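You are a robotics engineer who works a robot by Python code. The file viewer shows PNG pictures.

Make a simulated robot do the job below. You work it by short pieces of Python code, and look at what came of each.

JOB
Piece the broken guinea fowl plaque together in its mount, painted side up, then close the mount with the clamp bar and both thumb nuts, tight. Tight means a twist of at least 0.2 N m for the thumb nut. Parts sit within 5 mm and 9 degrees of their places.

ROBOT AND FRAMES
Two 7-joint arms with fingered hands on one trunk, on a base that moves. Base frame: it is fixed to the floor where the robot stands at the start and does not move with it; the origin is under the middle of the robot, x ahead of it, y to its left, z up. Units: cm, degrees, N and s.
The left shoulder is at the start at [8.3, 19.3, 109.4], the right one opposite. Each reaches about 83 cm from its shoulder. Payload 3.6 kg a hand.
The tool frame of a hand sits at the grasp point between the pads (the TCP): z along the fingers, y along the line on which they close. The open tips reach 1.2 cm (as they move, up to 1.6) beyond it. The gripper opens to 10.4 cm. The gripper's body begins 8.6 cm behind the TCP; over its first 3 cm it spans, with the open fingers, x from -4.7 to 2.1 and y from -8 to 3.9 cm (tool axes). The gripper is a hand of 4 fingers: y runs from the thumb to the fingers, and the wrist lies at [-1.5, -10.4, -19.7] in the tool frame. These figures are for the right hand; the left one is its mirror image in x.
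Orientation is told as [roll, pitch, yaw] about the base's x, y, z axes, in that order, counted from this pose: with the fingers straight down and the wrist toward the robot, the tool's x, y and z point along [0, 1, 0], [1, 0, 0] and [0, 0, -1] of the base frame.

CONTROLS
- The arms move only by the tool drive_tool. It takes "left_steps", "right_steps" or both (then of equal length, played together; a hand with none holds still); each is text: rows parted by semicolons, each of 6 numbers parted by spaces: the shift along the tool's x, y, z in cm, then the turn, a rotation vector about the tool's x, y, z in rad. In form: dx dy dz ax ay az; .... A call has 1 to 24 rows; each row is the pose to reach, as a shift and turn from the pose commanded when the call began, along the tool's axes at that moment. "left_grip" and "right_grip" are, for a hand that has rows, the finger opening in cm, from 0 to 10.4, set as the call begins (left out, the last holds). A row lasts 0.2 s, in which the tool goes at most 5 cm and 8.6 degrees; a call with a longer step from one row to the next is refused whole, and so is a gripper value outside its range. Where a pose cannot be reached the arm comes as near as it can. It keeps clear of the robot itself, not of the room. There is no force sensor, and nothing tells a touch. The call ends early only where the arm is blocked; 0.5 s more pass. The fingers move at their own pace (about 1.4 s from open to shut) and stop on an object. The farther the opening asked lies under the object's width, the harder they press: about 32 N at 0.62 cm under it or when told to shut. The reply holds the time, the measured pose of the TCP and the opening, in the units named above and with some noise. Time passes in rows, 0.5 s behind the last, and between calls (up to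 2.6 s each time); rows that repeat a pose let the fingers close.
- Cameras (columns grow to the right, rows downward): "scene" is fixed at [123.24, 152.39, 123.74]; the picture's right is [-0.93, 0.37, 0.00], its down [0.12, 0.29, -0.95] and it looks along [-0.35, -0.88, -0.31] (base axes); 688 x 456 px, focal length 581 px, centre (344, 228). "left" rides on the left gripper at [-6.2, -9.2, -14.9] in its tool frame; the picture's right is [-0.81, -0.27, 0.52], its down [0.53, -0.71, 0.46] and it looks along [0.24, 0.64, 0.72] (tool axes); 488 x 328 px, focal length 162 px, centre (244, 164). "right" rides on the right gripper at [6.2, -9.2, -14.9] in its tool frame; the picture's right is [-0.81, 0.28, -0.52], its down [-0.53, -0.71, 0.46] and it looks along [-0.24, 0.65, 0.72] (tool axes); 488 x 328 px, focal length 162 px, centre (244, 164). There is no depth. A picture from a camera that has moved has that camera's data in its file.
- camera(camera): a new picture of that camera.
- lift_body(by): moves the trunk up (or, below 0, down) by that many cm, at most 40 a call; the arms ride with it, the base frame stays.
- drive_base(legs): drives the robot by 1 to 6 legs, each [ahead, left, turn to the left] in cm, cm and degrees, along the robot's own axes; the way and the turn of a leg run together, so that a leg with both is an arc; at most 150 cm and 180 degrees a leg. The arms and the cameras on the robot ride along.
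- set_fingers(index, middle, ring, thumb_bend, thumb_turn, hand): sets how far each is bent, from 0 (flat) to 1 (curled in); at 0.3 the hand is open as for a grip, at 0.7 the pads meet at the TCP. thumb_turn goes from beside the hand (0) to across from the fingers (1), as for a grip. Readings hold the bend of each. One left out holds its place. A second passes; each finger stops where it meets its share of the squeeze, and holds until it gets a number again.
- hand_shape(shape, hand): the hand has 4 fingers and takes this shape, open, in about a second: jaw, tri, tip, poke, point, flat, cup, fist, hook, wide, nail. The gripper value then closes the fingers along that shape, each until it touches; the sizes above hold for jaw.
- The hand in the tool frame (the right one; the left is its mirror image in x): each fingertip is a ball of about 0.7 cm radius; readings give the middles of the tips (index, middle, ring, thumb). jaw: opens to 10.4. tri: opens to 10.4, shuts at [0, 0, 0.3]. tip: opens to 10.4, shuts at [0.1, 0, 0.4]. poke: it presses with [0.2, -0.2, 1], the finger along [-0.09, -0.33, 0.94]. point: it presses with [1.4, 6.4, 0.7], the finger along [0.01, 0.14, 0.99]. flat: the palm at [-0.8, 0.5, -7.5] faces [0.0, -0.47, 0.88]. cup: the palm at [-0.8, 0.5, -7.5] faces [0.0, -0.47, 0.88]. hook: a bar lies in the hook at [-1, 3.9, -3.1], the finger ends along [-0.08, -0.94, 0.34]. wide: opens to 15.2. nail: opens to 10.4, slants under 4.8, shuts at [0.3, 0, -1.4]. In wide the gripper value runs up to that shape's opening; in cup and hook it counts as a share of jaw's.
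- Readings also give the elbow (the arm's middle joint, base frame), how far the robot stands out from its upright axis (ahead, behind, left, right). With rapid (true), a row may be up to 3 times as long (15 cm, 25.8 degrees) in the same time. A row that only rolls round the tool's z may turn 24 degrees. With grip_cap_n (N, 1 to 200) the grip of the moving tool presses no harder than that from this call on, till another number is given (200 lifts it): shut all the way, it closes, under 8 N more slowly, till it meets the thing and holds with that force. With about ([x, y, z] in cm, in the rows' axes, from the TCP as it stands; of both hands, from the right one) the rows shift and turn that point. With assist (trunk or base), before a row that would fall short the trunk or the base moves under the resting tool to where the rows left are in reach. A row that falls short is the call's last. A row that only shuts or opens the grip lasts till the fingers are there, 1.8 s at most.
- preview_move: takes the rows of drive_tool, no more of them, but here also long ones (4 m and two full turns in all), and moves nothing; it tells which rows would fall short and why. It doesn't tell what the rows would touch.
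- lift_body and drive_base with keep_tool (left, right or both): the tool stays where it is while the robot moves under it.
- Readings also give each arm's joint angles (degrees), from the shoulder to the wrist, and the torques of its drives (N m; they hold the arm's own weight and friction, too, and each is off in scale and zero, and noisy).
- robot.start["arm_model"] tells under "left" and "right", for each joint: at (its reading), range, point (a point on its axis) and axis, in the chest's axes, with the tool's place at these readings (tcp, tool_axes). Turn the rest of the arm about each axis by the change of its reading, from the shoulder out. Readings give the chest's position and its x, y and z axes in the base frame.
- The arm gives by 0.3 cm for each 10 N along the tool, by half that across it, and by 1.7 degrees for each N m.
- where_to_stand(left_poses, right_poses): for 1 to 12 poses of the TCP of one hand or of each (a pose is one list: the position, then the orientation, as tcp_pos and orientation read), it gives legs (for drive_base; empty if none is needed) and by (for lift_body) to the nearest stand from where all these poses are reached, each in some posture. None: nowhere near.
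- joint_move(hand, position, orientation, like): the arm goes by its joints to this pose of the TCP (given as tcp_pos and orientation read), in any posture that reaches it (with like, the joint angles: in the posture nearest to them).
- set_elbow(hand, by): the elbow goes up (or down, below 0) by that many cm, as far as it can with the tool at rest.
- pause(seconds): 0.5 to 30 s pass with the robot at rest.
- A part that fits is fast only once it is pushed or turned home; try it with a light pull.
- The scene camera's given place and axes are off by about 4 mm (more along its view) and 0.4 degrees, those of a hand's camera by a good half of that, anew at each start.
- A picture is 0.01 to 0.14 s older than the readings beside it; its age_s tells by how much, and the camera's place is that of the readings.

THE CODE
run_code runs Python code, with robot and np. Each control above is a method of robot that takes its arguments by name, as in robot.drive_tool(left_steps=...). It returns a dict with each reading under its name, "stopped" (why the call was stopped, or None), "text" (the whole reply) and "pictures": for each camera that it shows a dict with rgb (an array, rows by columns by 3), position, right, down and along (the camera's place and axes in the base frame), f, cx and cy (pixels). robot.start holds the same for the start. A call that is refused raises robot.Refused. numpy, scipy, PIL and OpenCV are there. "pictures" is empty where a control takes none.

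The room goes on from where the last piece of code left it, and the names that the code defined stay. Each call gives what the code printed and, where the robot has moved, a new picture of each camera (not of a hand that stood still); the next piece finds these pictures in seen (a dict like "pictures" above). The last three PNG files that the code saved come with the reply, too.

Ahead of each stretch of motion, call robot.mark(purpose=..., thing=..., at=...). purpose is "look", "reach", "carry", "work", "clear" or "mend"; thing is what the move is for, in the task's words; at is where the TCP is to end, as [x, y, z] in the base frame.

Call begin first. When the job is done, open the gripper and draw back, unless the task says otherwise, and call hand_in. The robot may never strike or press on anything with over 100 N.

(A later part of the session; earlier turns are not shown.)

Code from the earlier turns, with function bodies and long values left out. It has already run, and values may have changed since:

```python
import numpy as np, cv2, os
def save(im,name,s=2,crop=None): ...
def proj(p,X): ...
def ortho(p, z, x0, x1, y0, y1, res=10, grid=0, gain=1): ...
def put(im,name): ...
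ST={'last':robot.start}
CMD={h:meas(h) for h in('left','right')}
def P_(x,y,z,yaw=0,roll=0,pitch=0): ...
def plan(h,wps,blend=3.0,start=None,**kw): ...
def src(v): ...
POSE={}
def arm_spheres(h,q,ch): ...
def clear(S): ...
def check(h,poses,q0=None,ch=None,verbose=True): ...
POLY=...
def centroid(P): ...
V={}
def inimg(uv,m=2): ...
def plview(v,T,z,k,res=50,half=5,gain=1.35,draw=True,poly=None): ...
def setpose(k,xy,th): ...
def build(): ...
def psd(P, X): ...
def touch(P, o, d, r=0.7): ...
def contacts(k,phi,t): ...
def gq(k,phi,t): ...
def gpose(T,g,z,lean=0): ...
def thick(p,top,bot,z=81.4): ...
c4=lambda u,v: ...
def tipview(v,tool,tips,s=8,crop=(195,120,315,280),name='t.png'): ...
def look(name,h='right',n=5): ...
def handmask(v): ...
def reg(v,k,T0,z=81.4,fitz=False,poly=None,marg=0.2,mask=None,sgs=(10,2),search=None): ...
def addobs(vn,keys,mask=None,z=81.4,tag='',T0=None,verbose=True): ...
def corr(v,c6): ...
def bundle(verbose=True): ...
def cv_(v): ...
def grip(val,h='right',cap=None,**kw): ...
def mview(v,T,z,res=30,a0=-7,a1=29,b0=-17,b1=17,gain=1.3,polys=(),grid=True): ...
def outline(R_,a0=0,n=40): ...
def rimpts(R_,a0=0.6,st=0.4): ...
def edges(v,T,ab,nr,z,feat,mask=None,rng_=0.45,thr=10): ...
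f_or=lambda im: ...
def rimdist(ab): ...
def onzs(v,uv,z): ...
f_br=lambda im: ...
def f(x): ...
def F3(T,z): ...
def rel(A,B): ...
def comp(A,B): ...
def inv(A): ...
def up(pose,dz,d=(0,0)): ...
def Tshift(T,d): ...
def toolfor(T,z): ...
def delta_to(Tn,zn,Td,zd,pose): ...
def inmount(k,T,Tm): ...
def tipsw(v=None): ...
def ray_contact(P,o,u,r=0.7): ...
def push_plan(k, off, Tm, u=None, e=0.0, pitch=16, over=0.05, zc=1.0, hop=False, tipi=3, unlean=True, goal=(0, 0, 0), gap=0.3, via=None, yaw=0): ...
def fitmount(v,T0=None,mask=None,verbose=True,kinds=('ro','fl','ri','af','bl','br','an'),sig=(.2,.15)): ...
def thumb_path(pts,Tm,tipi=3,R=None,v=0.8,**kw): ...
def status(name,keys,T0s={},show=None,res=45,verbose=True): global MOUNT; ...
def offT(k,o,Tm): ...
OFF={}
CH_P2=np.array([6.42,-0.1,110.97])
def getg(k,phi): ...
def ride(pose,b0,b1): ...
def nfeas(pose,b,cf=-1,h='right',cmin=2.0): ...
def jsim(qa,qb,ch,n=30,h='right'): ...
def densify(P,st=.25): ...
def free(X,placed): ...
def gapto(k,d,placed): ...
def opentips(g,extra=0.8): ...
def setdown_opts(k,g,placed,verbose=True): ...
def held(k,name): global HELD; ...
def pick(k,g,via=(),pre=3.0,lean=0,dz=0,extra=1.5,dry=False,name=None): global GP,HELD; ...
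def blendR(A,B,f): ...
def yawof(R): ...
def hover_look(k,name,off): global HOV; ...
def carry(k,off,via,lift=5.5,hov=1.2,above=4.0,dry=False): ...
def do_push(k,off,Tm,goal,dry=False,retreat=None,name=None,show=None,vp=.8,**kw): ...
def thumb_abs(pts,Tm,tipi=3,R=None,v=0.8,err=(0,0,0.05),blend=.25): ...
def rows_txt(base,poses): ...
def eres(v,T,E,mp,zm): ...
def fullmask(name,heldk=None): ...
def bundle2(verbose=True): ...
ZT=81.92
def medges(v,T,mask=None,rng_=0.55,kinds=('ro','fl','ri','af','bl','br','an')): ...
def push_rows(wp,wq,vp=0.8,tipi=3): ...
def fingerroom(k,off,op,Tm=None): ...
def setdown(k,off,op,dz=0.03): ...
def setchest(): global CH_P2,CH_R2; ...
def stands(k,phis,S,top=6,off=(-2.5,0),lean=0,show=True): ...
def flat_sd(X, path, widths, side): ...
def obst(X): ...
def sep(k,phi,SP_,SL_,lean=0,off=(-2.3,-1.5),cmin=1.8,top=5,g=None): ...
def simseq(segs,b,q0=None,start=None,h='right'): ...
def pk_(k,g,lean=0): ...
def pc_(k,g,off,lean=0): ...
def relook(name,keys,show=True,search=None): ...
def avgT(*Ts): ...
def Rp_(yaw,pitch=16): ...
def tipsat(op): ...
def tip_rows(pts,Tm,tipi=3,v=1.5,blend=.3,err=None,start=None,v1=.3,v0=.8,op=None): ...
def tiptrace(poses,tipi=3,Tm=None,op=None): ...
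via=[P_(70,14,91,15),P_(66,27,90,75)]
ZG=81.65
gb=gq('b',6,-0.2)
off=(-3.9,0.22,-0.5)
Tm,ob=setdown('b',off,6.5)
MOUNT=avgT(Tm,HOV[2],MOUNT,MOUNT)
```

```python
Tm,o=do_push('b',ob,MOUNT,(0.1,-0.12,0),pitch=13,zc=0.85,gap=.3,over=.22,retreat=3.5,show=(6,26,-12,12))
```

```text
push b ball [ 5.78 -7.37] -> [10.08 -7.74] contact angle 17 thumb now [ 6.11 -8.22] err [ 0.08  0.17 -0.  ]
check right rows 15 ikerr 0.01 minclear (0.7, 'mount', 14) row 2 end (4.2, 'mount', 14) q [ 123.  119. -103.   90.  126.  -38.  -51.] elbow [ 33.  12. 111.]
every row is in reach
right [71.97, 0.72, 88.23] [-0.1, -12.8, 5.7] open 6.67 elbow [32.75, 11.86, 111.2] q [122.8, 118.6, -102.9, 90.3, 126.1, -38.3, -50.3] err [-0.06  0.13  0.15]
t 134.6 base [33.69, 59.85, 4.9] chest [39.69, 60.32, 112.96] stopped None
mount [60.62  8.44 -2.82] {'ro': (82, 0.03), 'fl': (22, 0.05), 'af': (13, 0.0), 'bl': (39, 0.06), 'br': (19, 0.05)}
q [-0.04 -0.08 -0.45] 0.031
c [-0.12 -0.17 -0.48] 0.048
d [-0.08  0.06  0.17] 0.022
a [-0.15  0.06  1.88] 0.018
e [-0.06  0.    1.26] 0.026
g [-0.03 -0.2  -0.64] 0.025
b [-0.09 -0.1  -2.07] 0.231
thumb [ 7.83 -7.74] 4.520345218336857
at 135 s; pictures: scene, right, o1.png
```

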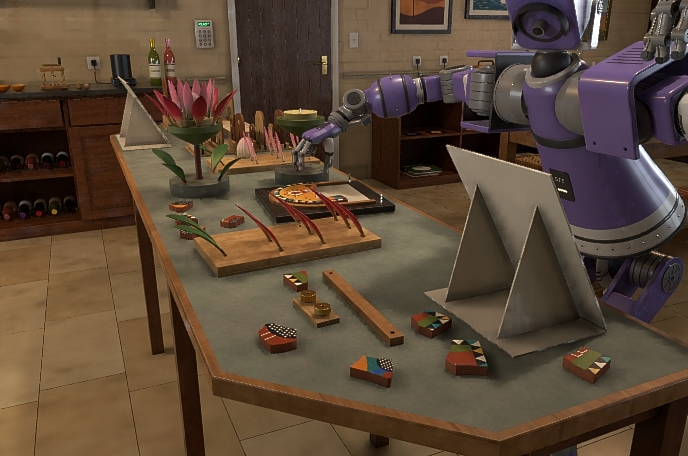

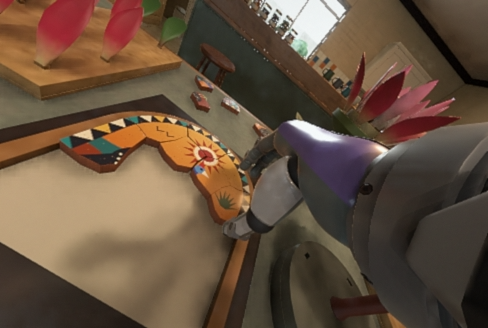

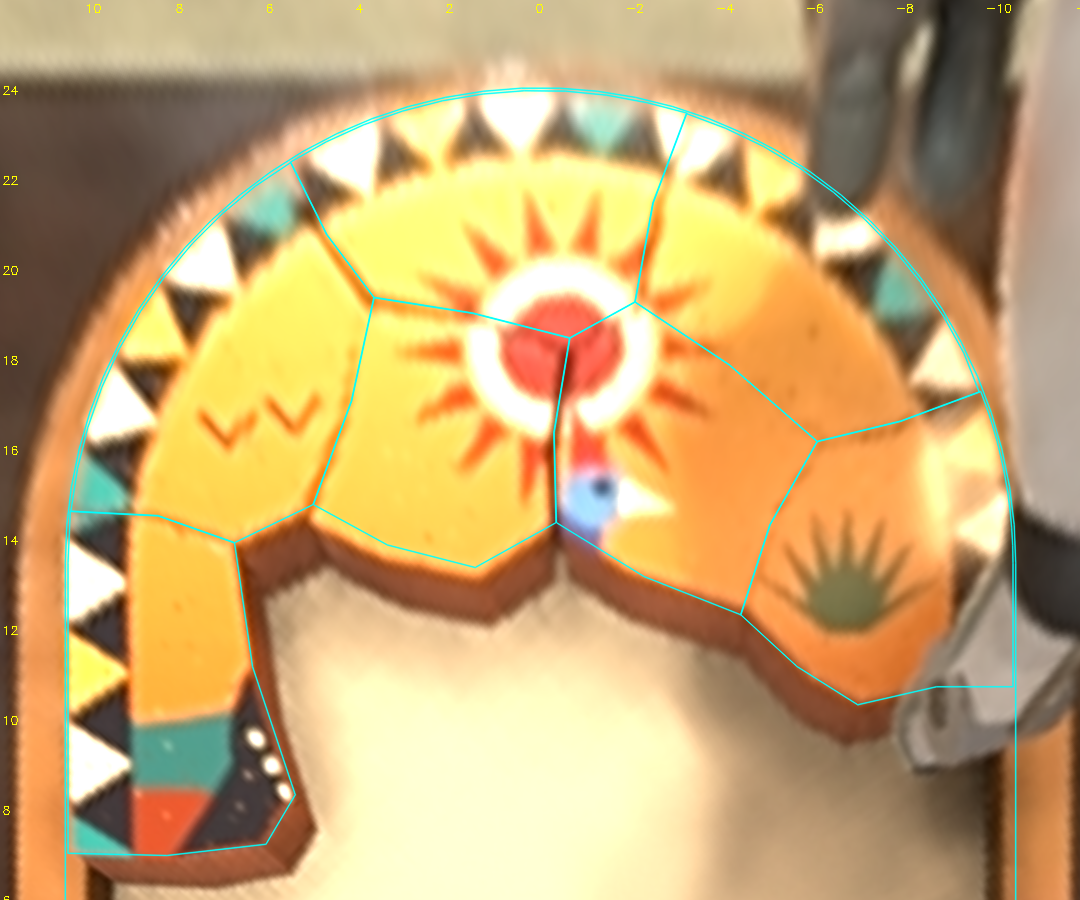

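```python
PLACED=['q','c','d','a','e','g','b']
OFF.update(q=np.array([.1,0,0]),c=np.array([.08,-.05,0]),d=np.array([.05,.08,.3]),a=np.array([0,.1,2.2]),e=np.array([.08,0,1.5]),g=np.array([.12,-.14,0]),b=np.array([.06,-.08,-1.5]))
for phi in(-156,-160,-164):
    for t_ in(-.6,-.3,0,.3):
        g=gq('o',phi,t_);print(phi,t_,round(g['cost']),g['ang'],round(g['w'],2),g['tips'].round(1).tolist())
go=gq('o',-160,-0.15);setdown_opts('o',go,PLACED)
for phi in(-30,60,150): g=getg('m',phi);print(g['t'],g['ang'],g['tips'].round(1).tolist());setdown_opts('m',g,PLACED+['o'])
b0=ST['last']['robot x, y, heading'];e=CMD['right']
A=P_(76,6,97,-25,0,0);pl0=plan('right',[up(e,5,(0,1)),A],blend=2);Qa,E,cl=check('right',pl0)
gm=getg('m',-30);gpo=gpose(POSE['o'],go,ZG,-12)
for BF in[(44,55,22),(43,52,25),(44,58,25),(42,50,28)]:
    print(BF,ride(A,b0,BF)[0])
    simseq([('pick o',[P_(100,12,95,-70),up(gpo,5,(-1,5)),up(gpo,2.2,(0,.5)),gpo]),('place o',[up(gpo,2.5,(0,.5)),up(gpo,6,(-2,6)),P_(88,10,91,-140)]+pc_('o',go,(-2.8,-2.3),-12)),('pick m',[P_(80,12,92,-150),P_(100,18,91,-130)]+pk_('m',gm)),('place m',[up(pk_('m',gm)[1],7),P_(88,12,92,-80)]+pc_('m',gm,(-3,-1.2)))],BF,Qa[-1],ride(A,b0,BF))
```

```text
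-156 -0.6 8 [ 2.  2. -7.] 5.87 [[15.0, 6.3], [8.7, 2.5], [8.0, 4.1]]
-156 -0.3 7 [ 2.  2. -7.] 5.89 [[15.1, 6.0], [8.8, 2.2], [8.1, 3.8]]
-156 0 6 [ 2.  2. -7.] 5.92 [[15.2, 5.7], [8.9, 1.9], [8.2, 3.6]]
-156 0.3 9 [ 2.  2. -4.] 5.94 [[15.4, 5.5], [9.1, 1.7], [8.3, 3.3]]
-160 -0.6 10 [ 6.  6. -3.] 5.88 [[15.1, 6.0], [8.6, 2.7], [8.0, 4.4]]
-160 -0.3 9 [ 6.  6. -3.] 5.9 [[15.2, 5.7], [8.7, 2.4], [8.0, 4.1]]
-160 0 7 [ 6.  6. -3.] 5.93 [[15.4, 5.5], [8.8, 2.1], [8.1, 3.8]]
-160 0.3 37 [-3.  6. -3.] 5.94 [[15.5, 5.2], [9.0, 1.9], [8.2, 3.5]]
-164 -0.6 13 [10. 10.  1.] 5.93 [[15.2, 5.8], [8.5, 2.9], [7.9, 4.6]]
-164 -0.3 12 [10. 10.  1.] 5.95 [[15.3, 5.5], [8.6, 2.6], [8.0, 4.3]]
-164 0 28 [ 3. 10.  1.] 5.97 [[15.5, 5.2], [8.7, 2.4], [8.1, 4.0]]
-164 0.3 100 [-23.  10.   1.] 5.89 [[15.5, 4.9], [8.9, 2.1], [8.1, 3.7]]
o -160 open 6.7 (dir,s,gap@1,contact angle,thumb room,centre a) [(20.0, 4.1, 0.03, 6.0, 1.8, 7.8), (25.0, 2.8, 0.11, 1.0, 2.1, 9.1), (30.0, 3.1, 0.2, -4.0, 2.4, 9.0), (35.0, 3.7, 0.29, -9.0, 2.6, 8.6), (40.0, 4.1, 0.36, -14.0, 2.9, 8.5), (45.0, 4.7, 0.28, -19.0, 3.3, 8.3), (50.0, 5.5, 0.2, -24.0, 3.4, 8.1), (55.0, 6.0, 0.11, -3.0, 3.3, 8.2), (60.0, 6.3, 0.02, 21.0, 3.0, 8.5)]
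2.220446049250313e-16 [-5.  3.  3.] [[8.4, 0.8], [14.5, -1.7], [13.7, -3.3]]
m -30 open 6.0 (dir,s,gap@1,contact angle,thumb room,centre a) [(0.0, 3.8, 0.03, -15.0, 2.8, 7.6), (5.0, 3.1, 0.12, 10.0, 3.1, 8.3), (10.0, 3.3, 0.2, 38.0, 3.2, 8.2), (15.0, 3.5, 0.29, 37.0, 3.2, 8.0), (20.0, 4.1, 0.37, 32.0, 3.3, 7.6), (25.0, 4.6, 0.38, 27.0, 3.4, 7.3), (30.0, 5.4, 0.3, 22.0, 3.3, 6.7), (35.0, 6.3, 0.21, 17.0, 3.1, 6.3)]
2.220446049250313e-16 [ -7.  28. -29.] [[9.9, -3.5], [12.2, 2.2], [14.0, 1.8]]
m 60 open 6.3 (dir,s,gap@1,contact angle,thumb room,centre a) [(0.0, 6.0, 0.03, -15.0, 2.8, 5.4), (5.0, 5.8, 0.12, 10.0, 3.1, 5.6), (10.0, 5.6, 0.2, 38.0, 3.2, 5.9), (15.0, 5.5, 0.29, 37.0, 3.2, 6.1), (20.0, 5.2, 0.37, 32.0, 3.3, 6.5), (25.0, 4.4, 0.38, 27.0, 3.4, 7.4), (30.0, 4.4, 0.3, 22.0, 3.3, 7.6), (35.0, 4.4, 0.21, 17.0, 3.1, 7.8), (40.0, 4.2, 0.13, 12.0, 2.8, 8.2), (45.0, 3.9, 0.04, 7.0, 2.5, 8.7)]
2.220446049250313e-16 [ 3. -5. -5.] [[14.1, -2.5], [7.9, 0.1], [8.9, 1.5]]
m 150 open 6.0 (dir,s,gap@1,contact angle,thumb room,centre a) [(0.0, 3.8, 0.03, -15.0, 2.8, 7.6), (5.0, 3.0, 0.12, 10.0, 3.1, 8.4), (10.0, 3.1, 0.2, 38.0, 3.2, 8.4), (15.0, 3.3, 0.29, 37.0, 3.2, 8.2), (20.0, 3.7, 0.37, 32.0, 3.3, 7.9), (25.0, 4.4, 0.38, 27.0, 3.4, 7.4), (30.0, 5.3, 0.3, 22.0, 3.3, 6.8), (35.0, 6.4, 0.21, 17.0, 3.1, 6.2)]
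check right rows 8 ikerr 0.02 minclear (6.1, 'mount', 14) row 0 end (13.4, 'A', 11) q [ 84. 116. -59. 108.  84. -50.  34.] elbow [ 37.  12. 120.]
(44, 55, 22) [100.27  15.97  97.  ]
pick o  check right rows 17 ikerr 0.02 minclear (2.1, 'B', 9) row 15 end (2.4, 'B', 12) q [ 83.  66. -46.  38.  36. -84. 113.] elbow [ 80.  19. 105.]
         margins [87. 31. 88. 33. 84. 17. 51.] min elbow z 105 min|q6| 51.0
place o check right rows 13 ikerr 0.91 minclear (0.8, 'mount', 14) row 12 end (0.8, 'mount', 14) q [-11. 146. -59. 128. 133. -21. 171.] elbow [ 82.  28. 129.]
         margins [55.  1. 84. 16. 31.  5.  1.] min elbow z 106 min|q6| 21.0
pick m  check right rows 13 ikerr 0.26 minclear (2.2, 'mount', 14) row 0 end (2.4, 'table', 14) q [-45. 146.   1.  48. 137. -78. 134.] elbow [ 89.  34. 116.]
         margins [21.  1. 88. 17. 27. 36.  1.] min elbow z 116 min|q6| 29.0
place m check right rows 16 ikerr 1.38 minclear (0.9, 'mount', 14) row 15 end (0.9, 'mount', 14) q [  65.  144. -119.  129.  -52.  -23.  171.] elbow [ 52.  16. 131.]
         margins [25.  1. 28.  6. 27. 34.  1.] min elbow z 117 min|q6| 22.0
(43, 52, 25) [101.24  15.97  97.  ]
pick o  check right rows 18 ikerr 0.01 minclear (2.1, 'B', 9) row 16 end (2.4, 'B', 12) q [ 78.  70. -47.  45.  41. -87. 118.] elbow [ 80.  16. 105.]
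         margins [87. 31. 88. 32. 84. 16. 47.] min elbow z 105 min|q6| 50.0
place o check right rows 13 ikerr 1.46 minclear (0.7, 'mount', 14) row 12 end (0.7, 'mount', 14) q [-10. 146. -59. 130. 135. -21. 171.] elbow [ 82.  27. 130.]
         margins [56.  1. 84. 14. 29.  5.  1.] min elbow z 106 min|q6| 21.0
pick m  check right rows 13 ikerr 0.72 minclear (2.1, 'mount', 14) row 0 end (2.4, 'table', 14) q [-44. 145.   2.  48. 137. -79. 137.] elbow [ 89.  32. 116.]
         margins [22.  1. 88. 15. 27. 34.  1.] min elbow z 116 min|q6| 30.0
place m check right rows 16 ikerr 1.46 minclear (0.9, 'mount', 14) row 15 end (0.9, 'mount', 14) q [  62.  143. -122.  134.  -49.  -29.  171.] elbow [ 55.  14. 132.]
         margins [26.  1. 25.  2. 28. 33.  1.] min elbow z 118 min|q6| 28.0
(44, 58, 25) [102.24  21.97  97.  ]
pick o  check right rows 18 ikerr 0.02 minclear (2.1, 'B', 9) row 16 end (2.4, 'B', 12) q [ 87.  67. -50.  23.  38. -75. 105.] elbow [ 82.  24. 106.]
         margins [83. 31. 88. 21. 83. 24. 53.] min elbow z 106 min|q6| 50.0
place o check right rows 13 ikerr 0.01 minclear (0.8, 'mount', 14) row 12 end (0.8, 'mount', 14) q [ -6. 140. -67. 124. 127. -22. 171.] elbow [ 81.  30. 129.]
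         margins [60.  4. 76. 19. 37. 13.  1.] min elbow z 106 min|q6| 22.0
pick m  check right rows 13 ikerr 0.01 minclear (2.3, 'mount', 14) row 0 end (2.4, 'table', 14) q [-43. 141.  -6.  48. 141. -75. 130.] elbow [ 89.  36. 116.]
         margins [23.  2. 80. 21. 23. 39.  6.] min elbow z 116 min|q6| 28.0
place m check right rows 16 ikerr 2.2 minclear (0.6, 'mount', 14) row 15 end (0.6, 'mount', 14) q [  72.  146. -123.  122.  -53.  -17.  171.] elbow [ 52.  19. 130.]
         margins [27.  1. 24. 12. 24. 38.  1.] min elbow z 118 min|q6| 17.0
(42, 50, 28) [102.05  17.07  97.  ]
pick o  check right rows 18 ikerr 0.01 minclear (2.1, 'B', 9) row 16 end (2.4, 'B', 12) q [ 76.  73. -48.  47.  45. -87. 121.] elbow [ 79.  15. 106.]
         margins [87. 31. 88. 32. 84. 16. 44.] min elbow z 106 min|q6| 50.0
place o check right rows 13 ikerr 1.58 minclear (0.7, 'mount', 14) row 12 end (0.7, 'mount', 14) q [-10. 146. -60. 132. 138. -20. 171.] elbow [ 82.  27. 130.]
         margins [56.  1. 83. 12. 26.  6.  1.] min elbow z 107 min|q6| 20.0
pick m  check right rows 13 ikerr 0.74 minclear (2.1, 'mount', 14) row 0 end (2.4, 'table', 14) q [-44. 143.   2.  47. 137. -80. 138.] elbow [ 88.  32. 116.]
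         margins [22.  1. 87. 14. 27. 33.  1.] min elbow z 116 min|q6| 29.0
place m check right rows 16 ikerr 1.53 minclear (0.9, 'mount', 14) row 15 end (0.9, 'mount', 14) q [  60.  143. -124.  136.  -48.  -33.  171.] elbow [ 56.  12. 132.]
         margins [26.  1. 23.  1. 28. 32.  1.] min elbow z 117 min|q6| 32.0
at 135 s; pictures: none, as the robot has not moved
```

```python
for phi in(-84,-88,-92,-96):
    for t_ in(-.6,-.3,0,.3,.6):
        g=gq('o',phi,t_)
        if g and g['cost']<22: print(phi,t_,round(g['cost']),g['ang'],round(g['w'],2),g['tips'].round(1).tolist())
go=getg('o',-90);setdown_opts('o',go,PLACED)
gpo=gpose(POSE['o'],go,ZG);yw=gpo[1][:2,1];gpo2=up(gpo,0,-2.8*yw)
gm=getg('m',60);gm2=getg('m',150)
res=[]
for b in [(x,y,hd) for x in(28,31,34,37,40,43) for y in(36,40,44,48,52,56,60) for hd in(-20,-10,0,10,20,30)]:
    no=min(nfeas(up(gpo,0,-2*yw),b,cmin=1.2),nfeas(gpose(Tshift(MOUNT,[-2.4,-2.5]),go,83.7),b))
    nm=[min(nfeas(gpose(POSE['m'],g,ZG),b),nfeas(gpose(Tshift(MOUNT,[-3.3,-1.5]),g,83.7),b)) for g in(gm,gm2)]
    res.append((no,nm,b))
res.sort(key=lambda a:(-min(a[0],max(a[1])),-a[0]))
for r_ in res[:12]: print(r_)
```

```text
-84 0 14 [ 2. -8. -8.] 4.97 [[11.4, 7.1], [12.9, 0.8], [11.1, 0.8]]
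-84 0.3 13 [ 2. -8. -8.] 5.03 [[11.7, 7.2], [13.2, 0.8], [11.4, 0.8]]
-84 0.6 21 [ 2.  5. -8.] 5.07 [[11.9, 7.2], [13.5, 0.8], [11.7, 0.8]]
-88 0 11 [ 6. -4. -4.] 4.96 [[11.6, 7.2], [12.7, 0.8], [10.9, 0.8]]
-88 0.3 12 [ 6. -4. -4.] 5.01 [[11.9, 7.2], [13.0, 0.8], [11.2, 0.8]]
-88 0.6 13 [ 6. -4. -4.] 5.07 [[12.2, 7.2], [13.3, 0.8], [11.5, 0.8]]
-92 -0.3 15 [10.  0.  0.] 4.93 [[11.5, 7.1], [12.2, 0.8], [10.4, 0.8]]
-92 0 14 [10.  0.  0.] 4.98 [[11.8, 7.2], [12.5, 0.8], [10.7, 0.8]]
-92 0.3 15 [10.  0.  0.] 5.03 [[12.1, 7.2], [12.8, 0.8], [11.0, 0.8]]
-92 0.6 17 [10.  0.  0.] 5.09 [[12.4, 7.3], [13.1, 0.8], [11.3, 0.8]]
-96 -0.3 19 [14.  4.  4.] 4.98 [[11.7, 7.2], [11.9, 0.8], [10.1, 0.8]]
-96 0 18 [14.  4.  4.] 5.03 [[12.0, 7.2], [12.2, 0.8], [10.4, 0.8]]
-96 0.3 19 [14.  4.  4.] 5.09 [[12.3, 7.3], [12.5, 0.8], [10.7, 0.8]]
-96 0.6 20 [14.  4.  4.] 5.14 [[12.6, 7.3], [12.8, 0.8], [11.0, 0.8]]
o -90 open 5.8 (dir,s,gap@1,contact angle,thumb room,centre a) [(20.0, 5.8, 0.03, 6.0, 1.8, 6.2), (25.0, 5.7, 0.11, 1.0, 2.1, 6.5), (30.0, 5.5, 0.2, -4.0, 2.4, 6.9), (35.0, 5.3, 0.29, -9.0, 2.6, 7.3), (40.0, 5.1, 0.36, -14.0, 2.9, 7.8), (45.0, 4.9, 0.28, -19.0, 3.3, 8.2), (50.0, 4.3, 0.2, -24.0, 3.4, 8.9), (55.0, 3.8, 0.11, -3.0, 3.3, 9.5), (60.0, 3.4, 0.02, 21.0, 3.0, 10.0)]
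(20, [10, 14], (43, 60, 10))
(18, [10, 14], (40, 56, 20))
(20, [9, 13], (43, 60, 20))
(19, [9, 13], (40, 56, 30))
(18, [9, 12], (43, 60, 30))
(17, [10, 0], (34, 52, 30))
(18, [9, 0], (37, 56, 30))
(17, [9, 0], (40, 56, 10))
(10, [9, 0], (37, 52, 10))
(9, [8, 0], (28, 40, 30))
(6, [8, 0], (31, 44, 20))
(3, [9, 0], (40, 48, -10))
at 135 s; pictures: none, as the robot has not moved
```

```python
go=gq('o',-88,0.15);gpo=gpose(POSE['o'],go,ZG);yw=gpo[1][:2,1];gd=up(gpo,0,-2.0*yw);gpo2=up(gpo,0,-2.9*yw)
A=P_(76,6,96,-25,0,0);pl0=plan('right',[up(e,5,(0,1)),A],blend=2);Qa,E,cl=check('right',pl0)
for BF in[(43,60,10),(41,58,14),(40,56,20)]:
    print(BF,ride(A,b0,BF)[0])
    segs=[('pick o',[up(gd,7,-4*yw),up(gd,2.3),gd,gpo2]),('place o',[up(gpo2,7,-3*yw),P_(85,10,91,-75)]+pc_('o',go,(-2.8,-3.2)))]
    q,cur=simseq(segs,BF,Qa[-1],ride(A,b0,BF))
    simseq([('push o',[(np.array([71,4,85.]),Rp_(-60)),(np.array([73.5,7.5,85.]),Rp_(-60))]),('pick m',[P_(80,12,91,-40),P_(100,17,91,20)]+pk_('m',gm2)),('place m',[up(pk_('m',gm2)[1],7),P_(88,12,92,100)]+pc_('m',gm2,(-3.2,-.6)))],BF,q,cur)
    simseq([('pick m60',[P_(80,12,91,-60),P_(100,17,91,-40)]+pk_('m',gm)),('place m',[up(pk_('m',gm)[1],7),P_(88,12,92,10)]+pc_('m',gm,(-3.4,-2.6)))],BF,q,cur)
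```

```text
check right rows 7 ikerr 0.01 minclear (6.5, 'mount', 14) row 0 end (13.2, 'mount', 14) q [ 84. 116. -61. 109.  82. -48.  35.] elbow [ 37.  11. 120.]
(43, 60, 10) [89.93 10.12 96.  ]
pick o  check right rows 8 ikerr 0.02 minclear (1.2, 'B', 11) row 5 end (2.4, 'B', 1) q [ 84.  67. -49.  45.  56. -52.  35.] elbow [ 71.  17. 105.]
         margins [ 83.  36.  87.  39.  85.  54. 126.] min elbow z 105 min|q6| 49.0
place o check right rows 13 ikerr 0.01 minclear (0.9, 'mount', 14) row 12 end (0.9, 'mount', 14) q [ 74. 125. -86. 134.  47. -68. 135.] elbow [ 48.  14. 124.]
         margins [ 87.  18.  61.   9. 104.  37.  37.] min elbow z 106 min|q6| 55.0
push o  check right rows 7 ikerr 0.0 minclear (0.8, 'mount', 14) row 3 end (0.8, 'mount', 14) q [ 75. 126. -97. 138.   7. -62. 132.] elbow [ 47.  14. 124.]
         margins [ 95.  17.  47.   6. 122.  48.  38.] min elbow z 124 min|q6| 54.0
pick m  check right rows 18 ikerr 0.02 minclear (2.0, 'mount', 14) row 0 end (2.4, 'table', 14) q [-54. 139.  -4.  30.  41.  67.  77.] elbow [ 81.  26. 111.]
         margins [ 12.   8.  55.   6. 108.  48.  44.] min elbow z 111 min|q6| 1.0
place m check right rows 16 ikerr 0.01 minclear (0.9, 'mount', 14) row 15 end (0.9, 'mount', 14) q [  6. 123. -52.  86. -23.  71. -10.] elbow [ 66.  17. 125.]
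         margins [ 18.   8.  93.  32. 124.  26.  94.] min elbow z 114 min|q6| 67.0
pick m60check right rows 14 ikerr 0.01 minclear (1.8, 'mount', 14) row 0 end (2.4, 'table', 14) q [ 75.  61. -42.  80.  37. -72.  60.] elbow [ 71.  19. 101.]
         margins [ 92.  21.  63.   9. 107.  36.  41.] min elbow z 101 min|q6| 62.0
place m check right rows 16 ikerr 0.01 minclear (0.9, 'mount', 14) row 15 end (0.9, 'mount', 14) q [ 110.  123. -105.   81.  140.  -73. -106.] elbow [ 44.  13. 114.]
         margins [60. 22. 42. 39. 24. 36. 66.] min elbow z 102 min|q6| 29.0
(41, 58, 14) [91.29 11.52 96.  ]
pick o  check right rows 8 ikerr 0.02 minclear (1.2, 'B', 11) row 5 end (2.4, 'B', 1) q [ 82.  70. -51.  46.  57. -52.  39.] elbow [ 71.  16. 106.]
         margins [ 85.  35.  87.  39.  85.  55. 124.] min elbow z 106 min|q6| 49.0
place o check right rows 13 ikerr 0.01 minclear (0.9, 'mount', 14) row 12 end (0.9, 'mount', 14) q [ 75. 126. -88. 135.  47. -70. 138.] elbow [ 49.  12. 124.]
         margins [ 88.  17.  59.   8. 104.  37.  34.] min elbow z 107 min|q6| 55.0
push o  check right rows 7 ikerr 0.0 minclear (0.8, 'mount', 14) row 3 end (0.8, 'mount', 14) q [ 75. 127. -98. 139.   8. -65. 135.] elbow [ 48.  12. 124.]
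         margins [ 95.  16.  45.   5. 121.  47.  35.] min elbow z 124 min|q6| 57.0
pick m  check right rows 18 ikerr 0.02 minclear (2.0, 'mount', 14) row 0 end (2.4, 'table', 14) q [-54. 137.  -5.  29.  42.  66.  78.] elbow [ 80.  26. 111.]
         margins [ 12.   9.  54.   5. 108.  49.  42.] min elbow z 111 min|q6| 1.0
place m check right rows 16 ikerr 0.01 minclear (0.9, 'mount', 14) row 15 end (0.9, 'mount', 14) q [  9. 123. -57.  87. -21.  70.  -9.] elbow [ 66.  16. 126.]
         margins [ 18.  10.  88.  31. 123.  27.  93.] min elbow z 113 min|q6| 66.0
pick m60check right rows 14 ikerr 0.01 minclear (1.8, 'mount', 14) row 0 end (2.4, 'table', 14) q [ 75.  63. -42.  79.  38. -72.  63.] elbow [ 72.  18. 102.]
         margins [ 93.  20.  62.   8. 107.  37.  38.] min elbow z 102 min|q6| 64.0
place m check right rows 16 ikerr 0.02 minclear (0.9, 'mount', 14) row 15 end (0.9, 'mount', 14) q [ 113.  128. -106.   85.  137.  -72. -103.] elbow [ 43.  12. 114.]
         margins [57. 17. 41. 38. 27. 37. 69.] min elbow z 103 min|q6| 28.0
(40, 56, 20) [94.88 15.03 96.  ]
pick o  check right rows 8 ikerr 0.02 minclear (1.3, 'B', 11) row 5 end (2.4, 'B', 1) q [ 77.  79. -57.  51.  64. -48.  46.] elbow [ 71.  15. 108.]
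         margins [ 87.  34.  86.  39.  85.  59. 120.] min elbow z 108 min|q6| 48.0
place o check right rows 13 ikerr 0.01 minclear (0.9, 'mount', 14) row 12 end (0.9, 'mount', 14) q [ 79. 131. -95. 137.  46. -69. 140.] elbow [ 50.  12. 124.]
         margins [ 91.  12.  52.   6. 100.  40.  32.] min elbow z 109 min|q6| 51.0
push o  check right rows 7 ikerr 0.0 minclear (0.8, 'mount', 14) row 3 end (0.8, 'mount', 14) q [  79.  131. -105.  141.    7.  -66.  136.] elbow [ 49.  12. 124.]
         margins [ 91.  11.  38.   3. 122.  47.  33.] min elbow z 124 min|q6| 58.0
pick m  check right rows 18 ikerr 0.02 minclear (2.0, 'mount', 14) row 0 end (2.4, 'table', 14) q [-47. 128.   0.  38.  32.  61.  78.] elbow [ 80.  24. 113.]
         margins [ 19.   7.  47.   3. 118.  54.  40.] min elbow z 113 min|q6| 3.0
place m check right rows 16 ikerr 0.01 minclear (0.9, 'mount', 14) row 15 end (0.9, 'mount', 14) q [ 26. 121. -70.  90. -27.  70.  -5.] elbow [ 65.  15. 126.]
         margins [ 25.  19.  76.  39. 134.  29.  91.] min elbow z 115 min|q6| 61.0
pick m60check right rows 14 ikerr 0.01 minclear (1.8, 'mount', 14) row 0 end (2.4, 'table', 14) q [ 71.  71. -44.  82.  42. -69.  69.] elbow [ 72.  17. 104.]
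         margins [ 92.  15.  55.   6. 105.  41.  36.] min elbow z 104 min|q6| 62.0
place m check right rows 16 ikerr 0.02 minclear (0.9, 'mount', 14) row 15 end (0.9, 'mount', 14) q [ 119.  137. -107.   87.  131.  -74.  -99.] elbow [ 42.  11. 112.]
         margins [51.  9. 40. 36. 31. 39. 73.] min elbow z 105 min|q6| 24.0
at 135 s; pictures: none, as the robot has not moved
```

```python
import inspect
r=robot.camera(camera='scene');save(r['pictures']['scene']['rgb'],'s.png',2)
```

```text
at 135 s; pictures: s.png
```

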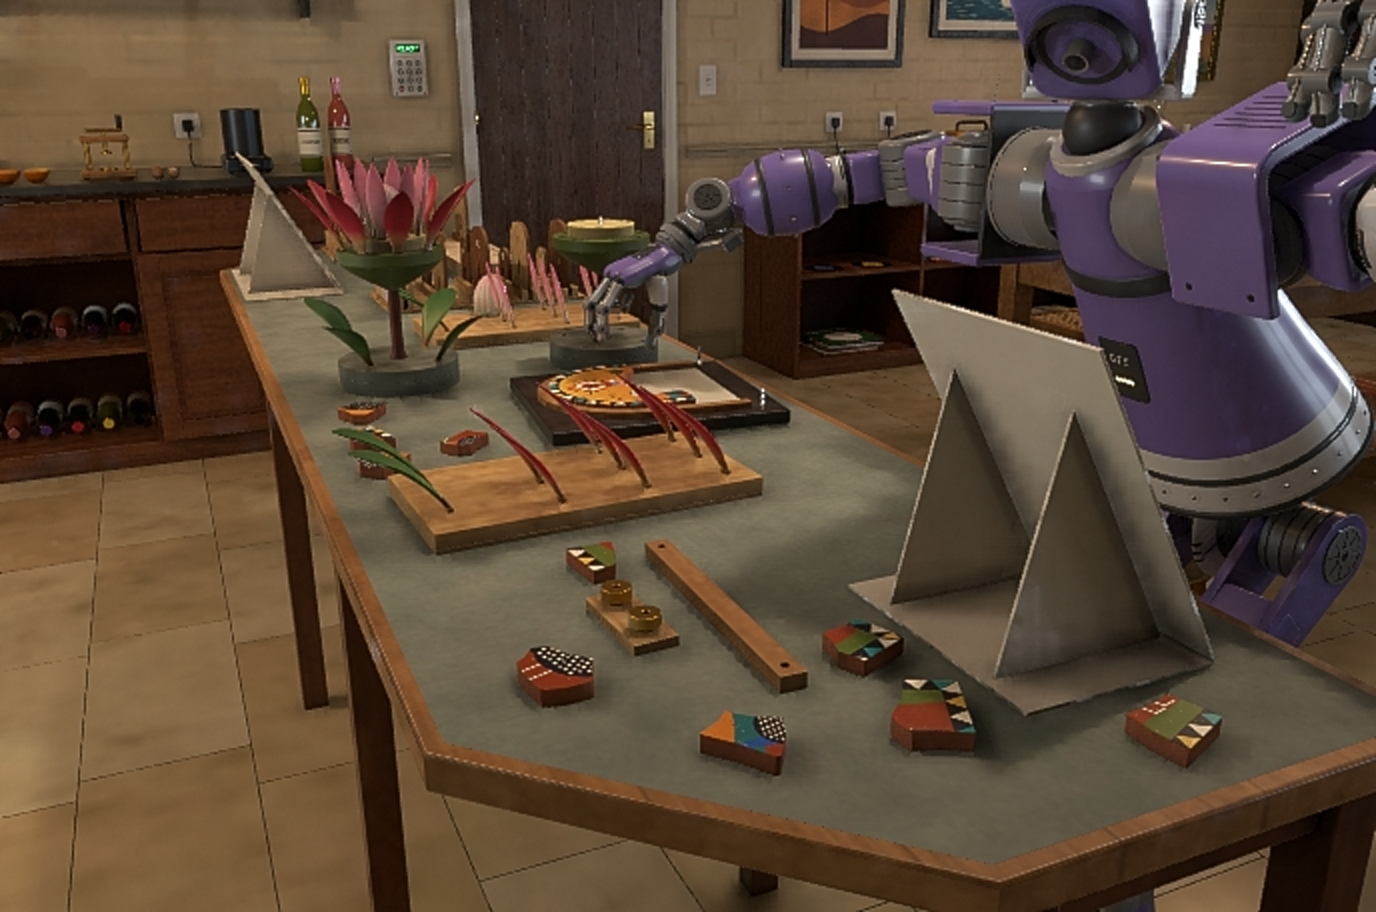

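```python
def layout(extra=(),res=36):
    a0,a1,b0,b1=-6,26,-13,13
    im=np.full((int((a1-a0)*res),int((b1-b0)*res),3),255,np.uint8)
    tp=lambda ab:np.round(np.stack([(b1-ab[...,1])*res,(a1-ab[...,0])*res],-1)).astype(np.int32)
    for k,P in POLY.items():
        cv2.fillPoly(im,[tp(P)],(200,230,200) if k in PLACED else (240,220,200));cv2.polylines(im,[tp(P)],True,(0,0,0),1,cv2.LINE_AA)
        c=tp(centroid(P));cv2.putText(im,k,(int(c[0])-8,int(c[1])+8),0,.9,(200,0,0),2)
    for P,col in extra: cv2.polylines(im,[tp(np.asarray(P))],True,col,2,cv2.LINE_AA)
    for a in range(a0+2,a1,2): cv2.putText(im,str(a),(2,int((a1-a)*res)+4),0,.45,(0,0,255),1)
    for b in range(b0+1,b1,2): cv2.putText(im,str(b),(int((b1-b)*res)-6,12),0,.45,(0,0,255),1)
    return im
put(layout(),'o1.png')
print(list(V.keys()))
print({k:np.round(centroid(P),2).tolist() for k,P in POLY.items()})
print(A,len(pl0),pl0[-1][0])
print(go,gd,gpo2)
```

```text
['q0', 'L2', 'q1', 'S1', 'R0', 'L0', 'R1', 'L1', 'q2', 'R2', 'q3', 'q4', 'q5', 'q6', 'c0', 'cg', 'ch', 'cs', 'cp', 'cq', 'dg', 'dh', 'ds', 'dp', 'ag', 'ah', 'as', 'ap', 'eg', 'eh', 'es', 'ep', 'g0', 'gg', 'gh', 'gs', 'gp', 'gq', 'bg', 'bh', 'bs', 'bp']
{'q': [21.49, 0.92], 'c': [19.58, -5.62], 'd': [17.68, 6.85], 'a': [16.37, 2.04], 'g': [15.85, -2.89], 'b': [13.57, -7.87], 'o': [11.67, 4.13], 'e': [10.56, 8.37], 'm': [11.42, -0.88], 'i': [9.01, -4.21], 'n': [7.66, -8.44], 'h': [6.88, 2.28], 'p': [5.05, -3.37], 'j': [3.67, 8.09], 'k': [2.34, -7.86], 'l': [2.2, 3.26], 'f': [1.81, -1.99]}
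(array([76.,  6., 96.]), array([[ 0.42,  0.91,  0.  ],
       [ 0.91, -0.42,  0.  ],
       [ 0.  ,  0.  , -1.  ]])) 7 [76.  6. 96.]
{'k': 'o', 'phi': -88, 't': 0.15, 'cost': np.float64(11.386367330794558), 'w': np.float64(4.988494818108784), 'mid': array([11.83,  3.98]), 'ang': array([ 6., -4., -4.]), 'tips': array([[11.71,  7.18],
       [12.84,  0.77],
       [11.06,  0.82]]), 'y': array([ 0.03, -1.  ])} (array([106.92,  -0.04,  81.65]), array([[ 0.69,  0.73,  0.  ],
       [ 0.73, -0.69,  0.  ],
       [ 0.  ,  0.  , -1.  ]])) (array([106.27,   0.58,  81.65]), array([[ 0.69,  0.73,  0.  ],
       [ 0.73, -0.69,  0.  ],
       [ 0.  ,  0.  , -1.  ]]))
at 135 s; pictures: o1.png
```

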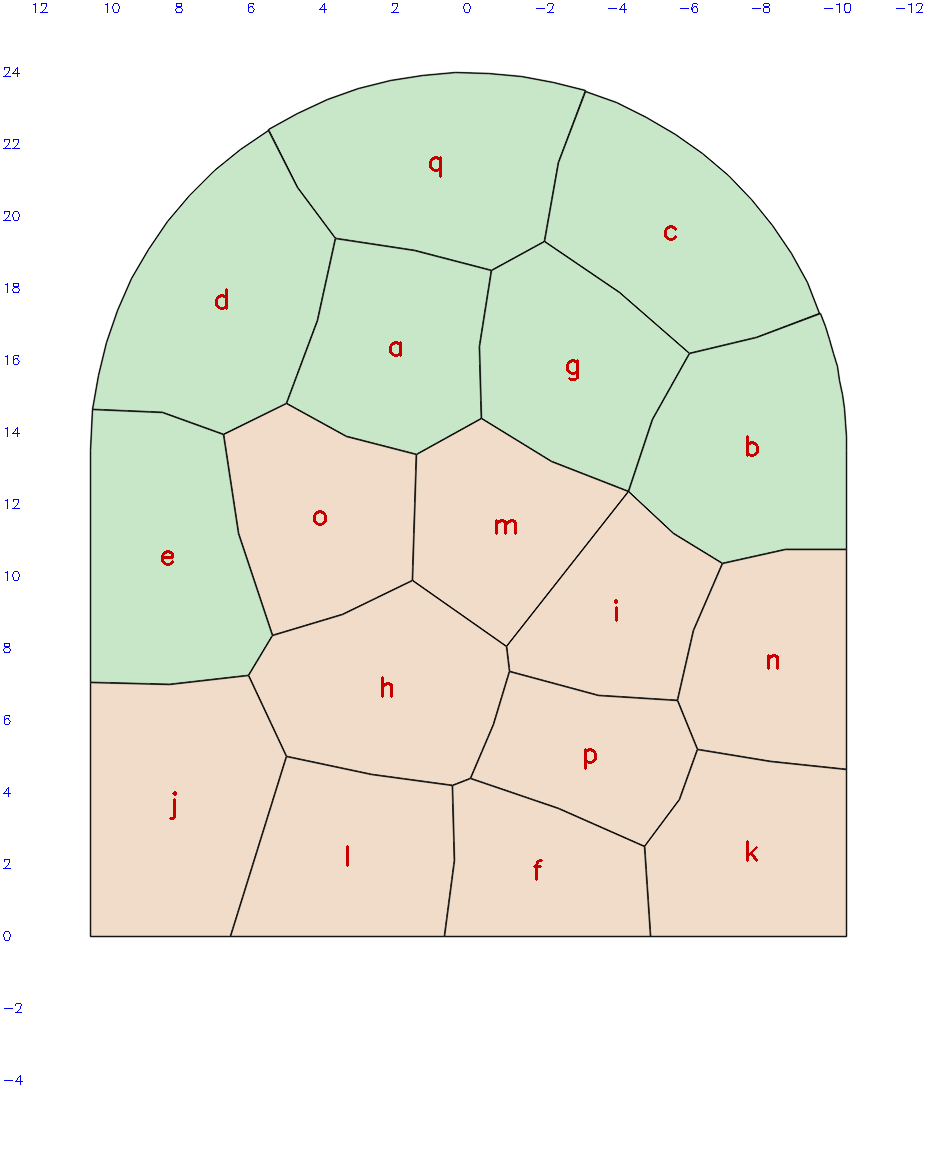

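```python
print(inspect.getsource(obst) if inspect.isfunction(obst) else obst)
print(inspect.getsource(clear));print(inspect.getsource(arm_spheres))
oc=np.array([108.4,-1.5,81.9])
for n,v in V.items():
    try:
        d=oc-np.array(v['position']);uv=proj(v,oc)
        if d@np.array(v['along'])>0 and 0<uv[0]<v['rgb'].shape[1] and 0<uv[1]<v['rgb'].shape[0]: print(n,np.round(v['position'],1),round(np.linalg.norm(d),1),uv.round())
    except Exception as e: print(n,e)
```

```text
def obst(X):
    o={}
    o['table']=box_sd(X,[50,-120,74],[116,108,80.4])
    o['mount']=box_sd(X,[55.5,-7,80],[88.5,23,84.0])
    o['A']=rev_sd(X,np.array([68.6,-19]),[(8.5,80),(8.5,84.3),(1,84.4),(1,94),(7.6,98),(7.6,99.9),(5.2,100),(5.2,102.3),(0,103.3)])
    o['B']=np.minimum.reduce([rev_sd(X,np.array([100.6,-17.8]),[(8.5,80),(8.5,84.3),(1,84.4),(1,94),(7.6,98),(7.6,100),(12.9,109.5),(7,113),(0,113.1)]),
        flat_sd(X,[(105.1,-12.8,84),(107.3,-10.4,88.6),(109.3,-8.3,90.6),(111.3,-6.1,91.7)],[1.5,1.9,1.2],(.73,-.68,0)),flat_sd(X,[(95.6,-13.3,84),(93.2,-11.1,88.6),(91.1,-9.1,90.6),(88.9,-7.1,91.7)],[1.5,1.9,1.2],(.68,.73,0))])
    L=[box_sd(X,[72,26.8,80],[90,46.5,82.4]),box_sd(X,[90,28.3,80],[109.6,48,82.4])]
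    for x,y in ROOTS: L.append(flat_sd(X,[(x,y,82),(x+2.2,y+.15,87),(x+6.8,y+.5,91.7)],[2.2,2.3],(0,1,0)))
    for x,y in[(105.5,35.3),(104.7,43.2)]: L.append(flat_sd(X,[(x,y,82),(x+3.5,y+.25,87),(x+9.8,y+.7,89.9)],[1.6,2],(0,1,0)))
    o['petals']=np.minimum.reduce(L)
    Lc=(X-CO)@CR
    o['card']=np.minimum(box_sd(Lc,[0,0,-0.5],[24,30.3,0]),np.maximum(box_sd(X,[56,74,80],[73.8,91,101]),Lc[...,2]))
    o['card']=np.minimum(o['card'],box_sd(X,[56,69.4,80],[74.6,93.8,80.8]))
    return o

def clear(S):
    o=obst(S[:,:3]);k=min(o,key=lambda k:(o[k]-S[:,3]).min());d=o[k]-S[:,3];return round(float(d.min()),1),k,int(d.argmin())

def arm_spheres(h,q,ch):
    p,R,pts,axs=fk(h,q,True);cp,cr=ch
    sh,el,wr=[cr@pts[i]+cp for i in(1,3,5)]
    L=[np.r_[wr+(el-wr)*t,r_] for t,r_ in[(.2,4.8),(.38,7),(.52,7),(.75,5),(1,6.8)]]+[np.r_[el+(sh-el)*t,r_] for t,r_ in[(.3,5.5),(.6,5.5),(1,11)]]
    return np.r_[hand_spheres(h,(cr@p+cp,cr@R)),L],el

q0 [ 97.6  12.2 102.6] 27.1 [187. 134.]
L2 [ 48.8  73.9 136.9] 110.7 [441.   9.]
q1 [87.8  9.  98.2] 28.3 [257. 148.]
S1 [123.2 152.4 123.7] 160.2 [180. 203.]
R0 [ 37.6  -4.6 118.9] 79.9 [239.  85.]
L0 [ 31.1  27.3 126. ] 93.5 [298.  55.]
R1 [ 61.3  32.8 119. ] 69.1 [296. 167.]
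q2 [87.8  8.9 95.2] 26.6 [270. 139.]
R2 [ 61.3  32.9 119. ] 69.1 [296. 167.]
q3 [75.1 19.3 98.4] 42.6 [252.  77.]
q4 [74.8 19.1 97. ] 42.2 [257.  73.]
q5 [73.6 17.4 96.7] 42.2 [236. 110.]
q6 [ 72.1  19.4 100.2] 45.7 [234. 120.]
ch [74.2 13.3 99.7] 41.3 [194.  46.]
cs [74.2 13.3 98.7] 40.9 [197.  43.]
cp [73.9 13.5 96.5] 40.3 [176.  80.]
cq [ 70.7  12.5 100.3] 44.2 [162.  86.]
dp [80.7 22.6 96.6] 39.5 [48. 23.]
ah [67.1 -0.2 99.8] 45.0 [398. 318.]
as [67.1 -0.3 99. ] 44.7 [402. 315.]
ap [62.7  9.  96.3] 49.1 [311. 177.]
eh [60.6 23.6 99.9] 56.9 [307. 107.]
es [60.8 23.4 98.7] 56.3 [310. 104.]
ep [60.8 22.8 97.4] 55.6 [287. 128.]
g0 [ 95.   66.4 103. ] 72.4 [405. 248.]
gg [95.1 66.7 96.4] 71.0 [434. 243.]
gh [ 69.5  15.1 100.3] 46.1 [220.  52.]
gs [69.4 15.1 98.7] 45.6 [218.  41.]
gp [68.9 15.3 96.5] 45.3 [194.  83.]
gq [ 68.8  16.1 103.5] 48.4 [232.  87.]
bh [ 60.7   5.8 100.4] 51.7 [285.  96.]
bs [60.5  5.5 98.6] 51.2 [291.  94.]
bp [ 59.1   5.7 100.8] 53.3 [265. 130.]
at 135 s; pictures: none, as the robot has not moved
```

```python
ims=[cv2.resize(np.clip(src(V[n])*1.3,0,255).astype(np.uint8)[40:240,130:400],None,fx=2.6,fy=2.6,interpolation=cv2.INTER_CUBIC) for n in('q0','q1')]
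put(np.hstack(ims),'o1.png')
put(ortho(cv_(V['q1']),ZT,92,120,-14,28,res=24,grid=2,gain=1.4),'t.png')
print(CH_P2)
```

```text
[  5.92   0.09 113.29]
at 135 s; pictures: o1.png, t.png
```

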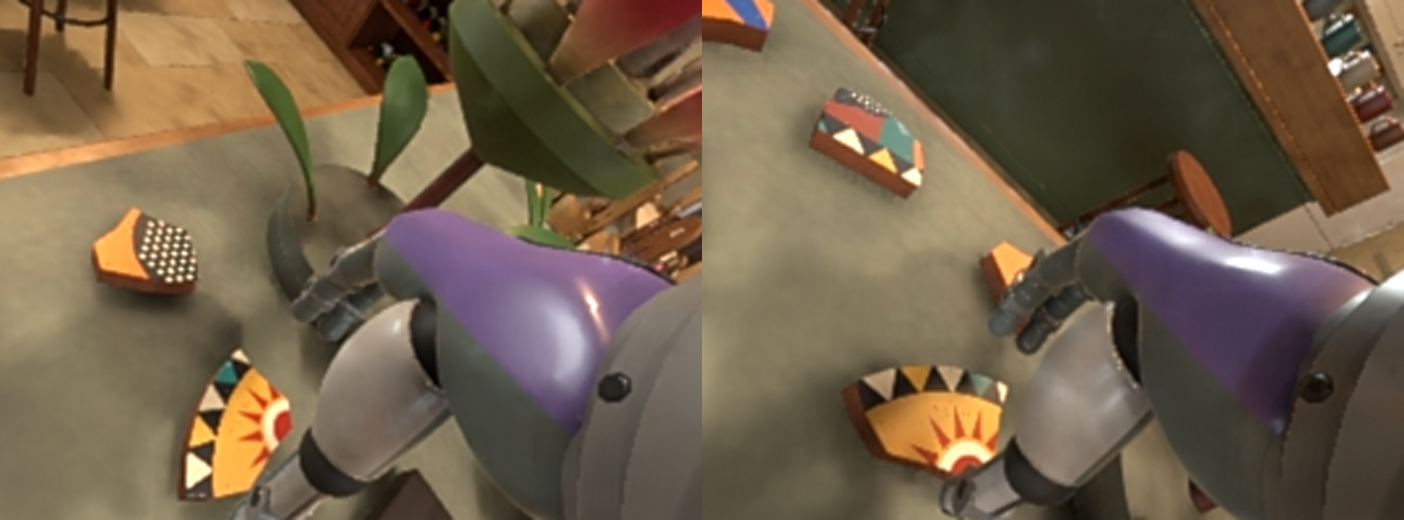

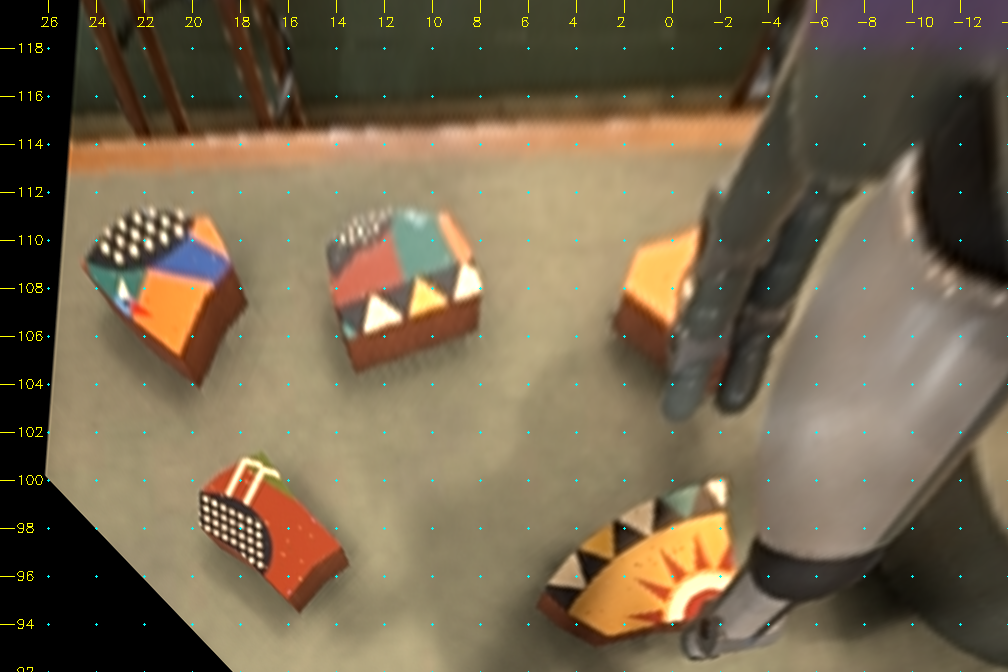

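```python
b0=np.array(ST['last']['robot x, y, heading'],float)
Q,E,cl=check('right',pl0);qA=Q[-1]
yw=gd[1][:2,1]
offo=(-2.8,-3.2,0)
for B in[(43,60,10),(41,58,14),(42,56,8),(43,63,4)]:
    print('--',B)
    A1=ride(A,b0,B);print(A1[0].round(1),round(yawof(A1[1])))
    sd=pc_('o',go,offo[:2])
    Tp=up(sd[1],0.3,(1.5,3))
    q,cur=simseq([('look',[up(gd,9,-8*yw)]),('down',[up(gd,4,-2.5*yw),up(gd,2.3),gd]),('drag',[up(gd,0,-2.8*yw)]),('carry',[up(gpo2,7,-2*yw),P_(92,6,91,-60),sd[0],sd[1]])],B,qA,A1)
```

```text
check right rows 7 ikerr 0.01 minclear (6.5, 'mount', 14) row 0 end (13.2, 'mount', 14) q [ 84. 116. -61. 109.  82. -48.  35.] elbow [ 37.  11. 120.]
-- (43, 60, 10)
[89.9 10.1 96. ] -20
look    check right rows 5 ikerr 0.01 minclear (7.8, 'B', 10) row 4 end (7.8, 'B', 10) q [ 81.  86. -50.  81.  59. -65.  54.] elbow [ 64.  13. 111.]
         margins [ 88.  36.  88.  39.  86.  50. 118.] min elbow z 111 min|q6| 50.0
down    check right rows 5 ikerr 0.02 minclear (1.6, 'B', 11) row 3 end (1.6, 'B', 1) q [ 87.  64. -49.  39.  56. -51.  31.] elbow [ 72.  18. 105.]
         margins [ 82.  64.  97.  37. 106.  52. 121.] min elbow z 105 min|q6| 51.0
drag    check right rows 2 ikerr 0.01 minclear (2.4, 'table', 14) row 0 end (2.4, 'table', 14) q [ 79.  72. -50.  56.  56. -53.  43.] elbow [ 69.  16. 106.]
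         margins [ 88.  75.  97.  47. 108.  62. 129.] min elbow z 105 min|q6| 53.0
carry   check right rows 12 ikerr 0.01 minclear (0.9, 'mount', 14) row 11 end (0.9, 'mount', 14) q [ 73. 125. -86. 134.  47. -68. 135.] elbow [ 49.  14. 124.]
         margins [ 87.  18.  61.   9. 105.  46.  37.] min elbow z 106 min|q6| 56.0
-- (41, 58, 14)
[91.3 11.5 96. ] -16
look    check right rows 6 ikerr 0.0 minclear (7.8, 'B', 10) row 5 end (7.8, 'B', 10) q [ 80.  89. -51.  81.  60. -64.  57.] elbow [ 64.  12. 112.]
         margins [ 88.  34.  87.  38.  85.  51. 115.] min elbow z 112 min|q6| 49.0
down    check right rows 5 ikerr 0.02 minclear (1.6, 'B', 11) row 3 end (1.6, 'B', 1) q [ 85.  67. -50.  40.  57. -51.  34.] elbow [ 72.  17. 105.]
         margins [ 84.  61.  96.  38. 105.  53. 118.] min elbow z 105 min|q6| 51.0
drag    check right rows 2 ikerr 0.01 minclear (2.4, 'table', 14) row 0 end (2.4, 'table', 14) q [ 77.  75. -51.  56.  57. -52.  47.] elbow [ 69.  15. 106.]
         margins [ 90.  72.  96.  48. 107.  63. 125.] min elbow z 106 min|q6| 52.0
carry   check right rows 12 ikerr 0.01 minclear (0.9, 'mount', 14) row 11 end (0.9, 'mount', 14) q [ 74. 126. -87. 135.  48. -69. 138.] elbow [ 49.  12. 124.]
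         margins [ 88.  17.  60.   8. 104.  45.  34.] min elbow z 107 min|q6| 55.0
-- (42, 56, 8)
[87.2  4.5 96. ] -22
look    check right rows 6 ikerr 0.0 minclear (7.8, 'B', 10) row 5 end (7.8, 'B', 10) q [ 82.  79. -47.  85.  52. -73.  58.] elbow [ 64.   9. 109.]
         margins [ 88.  36.  88.  37.  86.  42. 114.] min elbow z 109 min|q6| 50.0
down    check right rows 5 ikerr 0.01 minclear (1.6, 'B', 11) row 3 end (1.6, 'B', 1) q [ 86.  61. -49.  48.  49. -56.  40.] elbow [ 71.  14. 104.]
         margins [ 83.  71.  98.  46. 113.  45. 117.] min elbow z 104 min|q6| 56.0
drag    check right rows 2 ikerr 0.0 minclear (2.4, 'table', 14) row 0 end (2.4, 'table', 14) q [ 80.  67. -49.  62.  48. -59.  50.] elbow [ 68.  12. 104.]
         margins [ 87.  80.  98.  54. 116.  56. 122.] min elbow z 104 min|q6| 58.0
carry   check right rows 12 ikerr 0.0 minclear (0.9, 'mount', 14) row 11 end (0.9, 'mount', 14) q [ 70. 118. -78. 139.  48. -77. 141.] elbow [ 49.   9. 122.]
         margins [ 85.  25.  69.   4. 107.  36.  31.] min elbow z 105 min|q6| 62.0
-- (43, 63, 4)
[84.5  8.5 96. ] -26
look    check right rows 6 ikerr 0.01 minclear (7.8, 'B', 10) row 5 end (7.8, 'B', 10) q [ 86.  73. -46.  71.  53. -69.  44.] elbow [ 64.  16. 108.]
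         margins [ 84.  36.  88.  39.  85.  46. 127.] min elbow z 108 min|q6| 50.0
down    check right rows 5 ikerr 1.01 minclear (1.7, 'B', 11) row 2 end (2.4, 'table', 14) q [106.  43. -47.   3.  52. -43.   8.] elbow [ 77.  26. 108.]
         margins [ 64.  66. 100.   1. 112.  49. 132.] min elbow z 106 min|q6| 43.0
drag    check right rows 2 ikerr 1.26 minclear (2.5, 'table', 14) row 0 end (2.5, 'table', 14) q [106.  43. -47.   3.  53. -46.   7.] elbow [ 77.  26. 108.]
         margins [ 64.  66. 100.   1. 111.  69. 165.] min elbow z 108 min|q6| 44.0
carry   check right rows 12 ikerr 19.94 minclear (-1.2, 'B', 12) row 7 end (-0.9, 'mount', 11) q [102.  59. -64.   3.  57. -94.  41.] elbow [ 71.  20. 107.]
         margins [ 49.  67.  82.   1. 107.  17. 131.] min elbow z 107 min|q6| 49.0
at 135 s; pictures: none, as the robot has not moved
```

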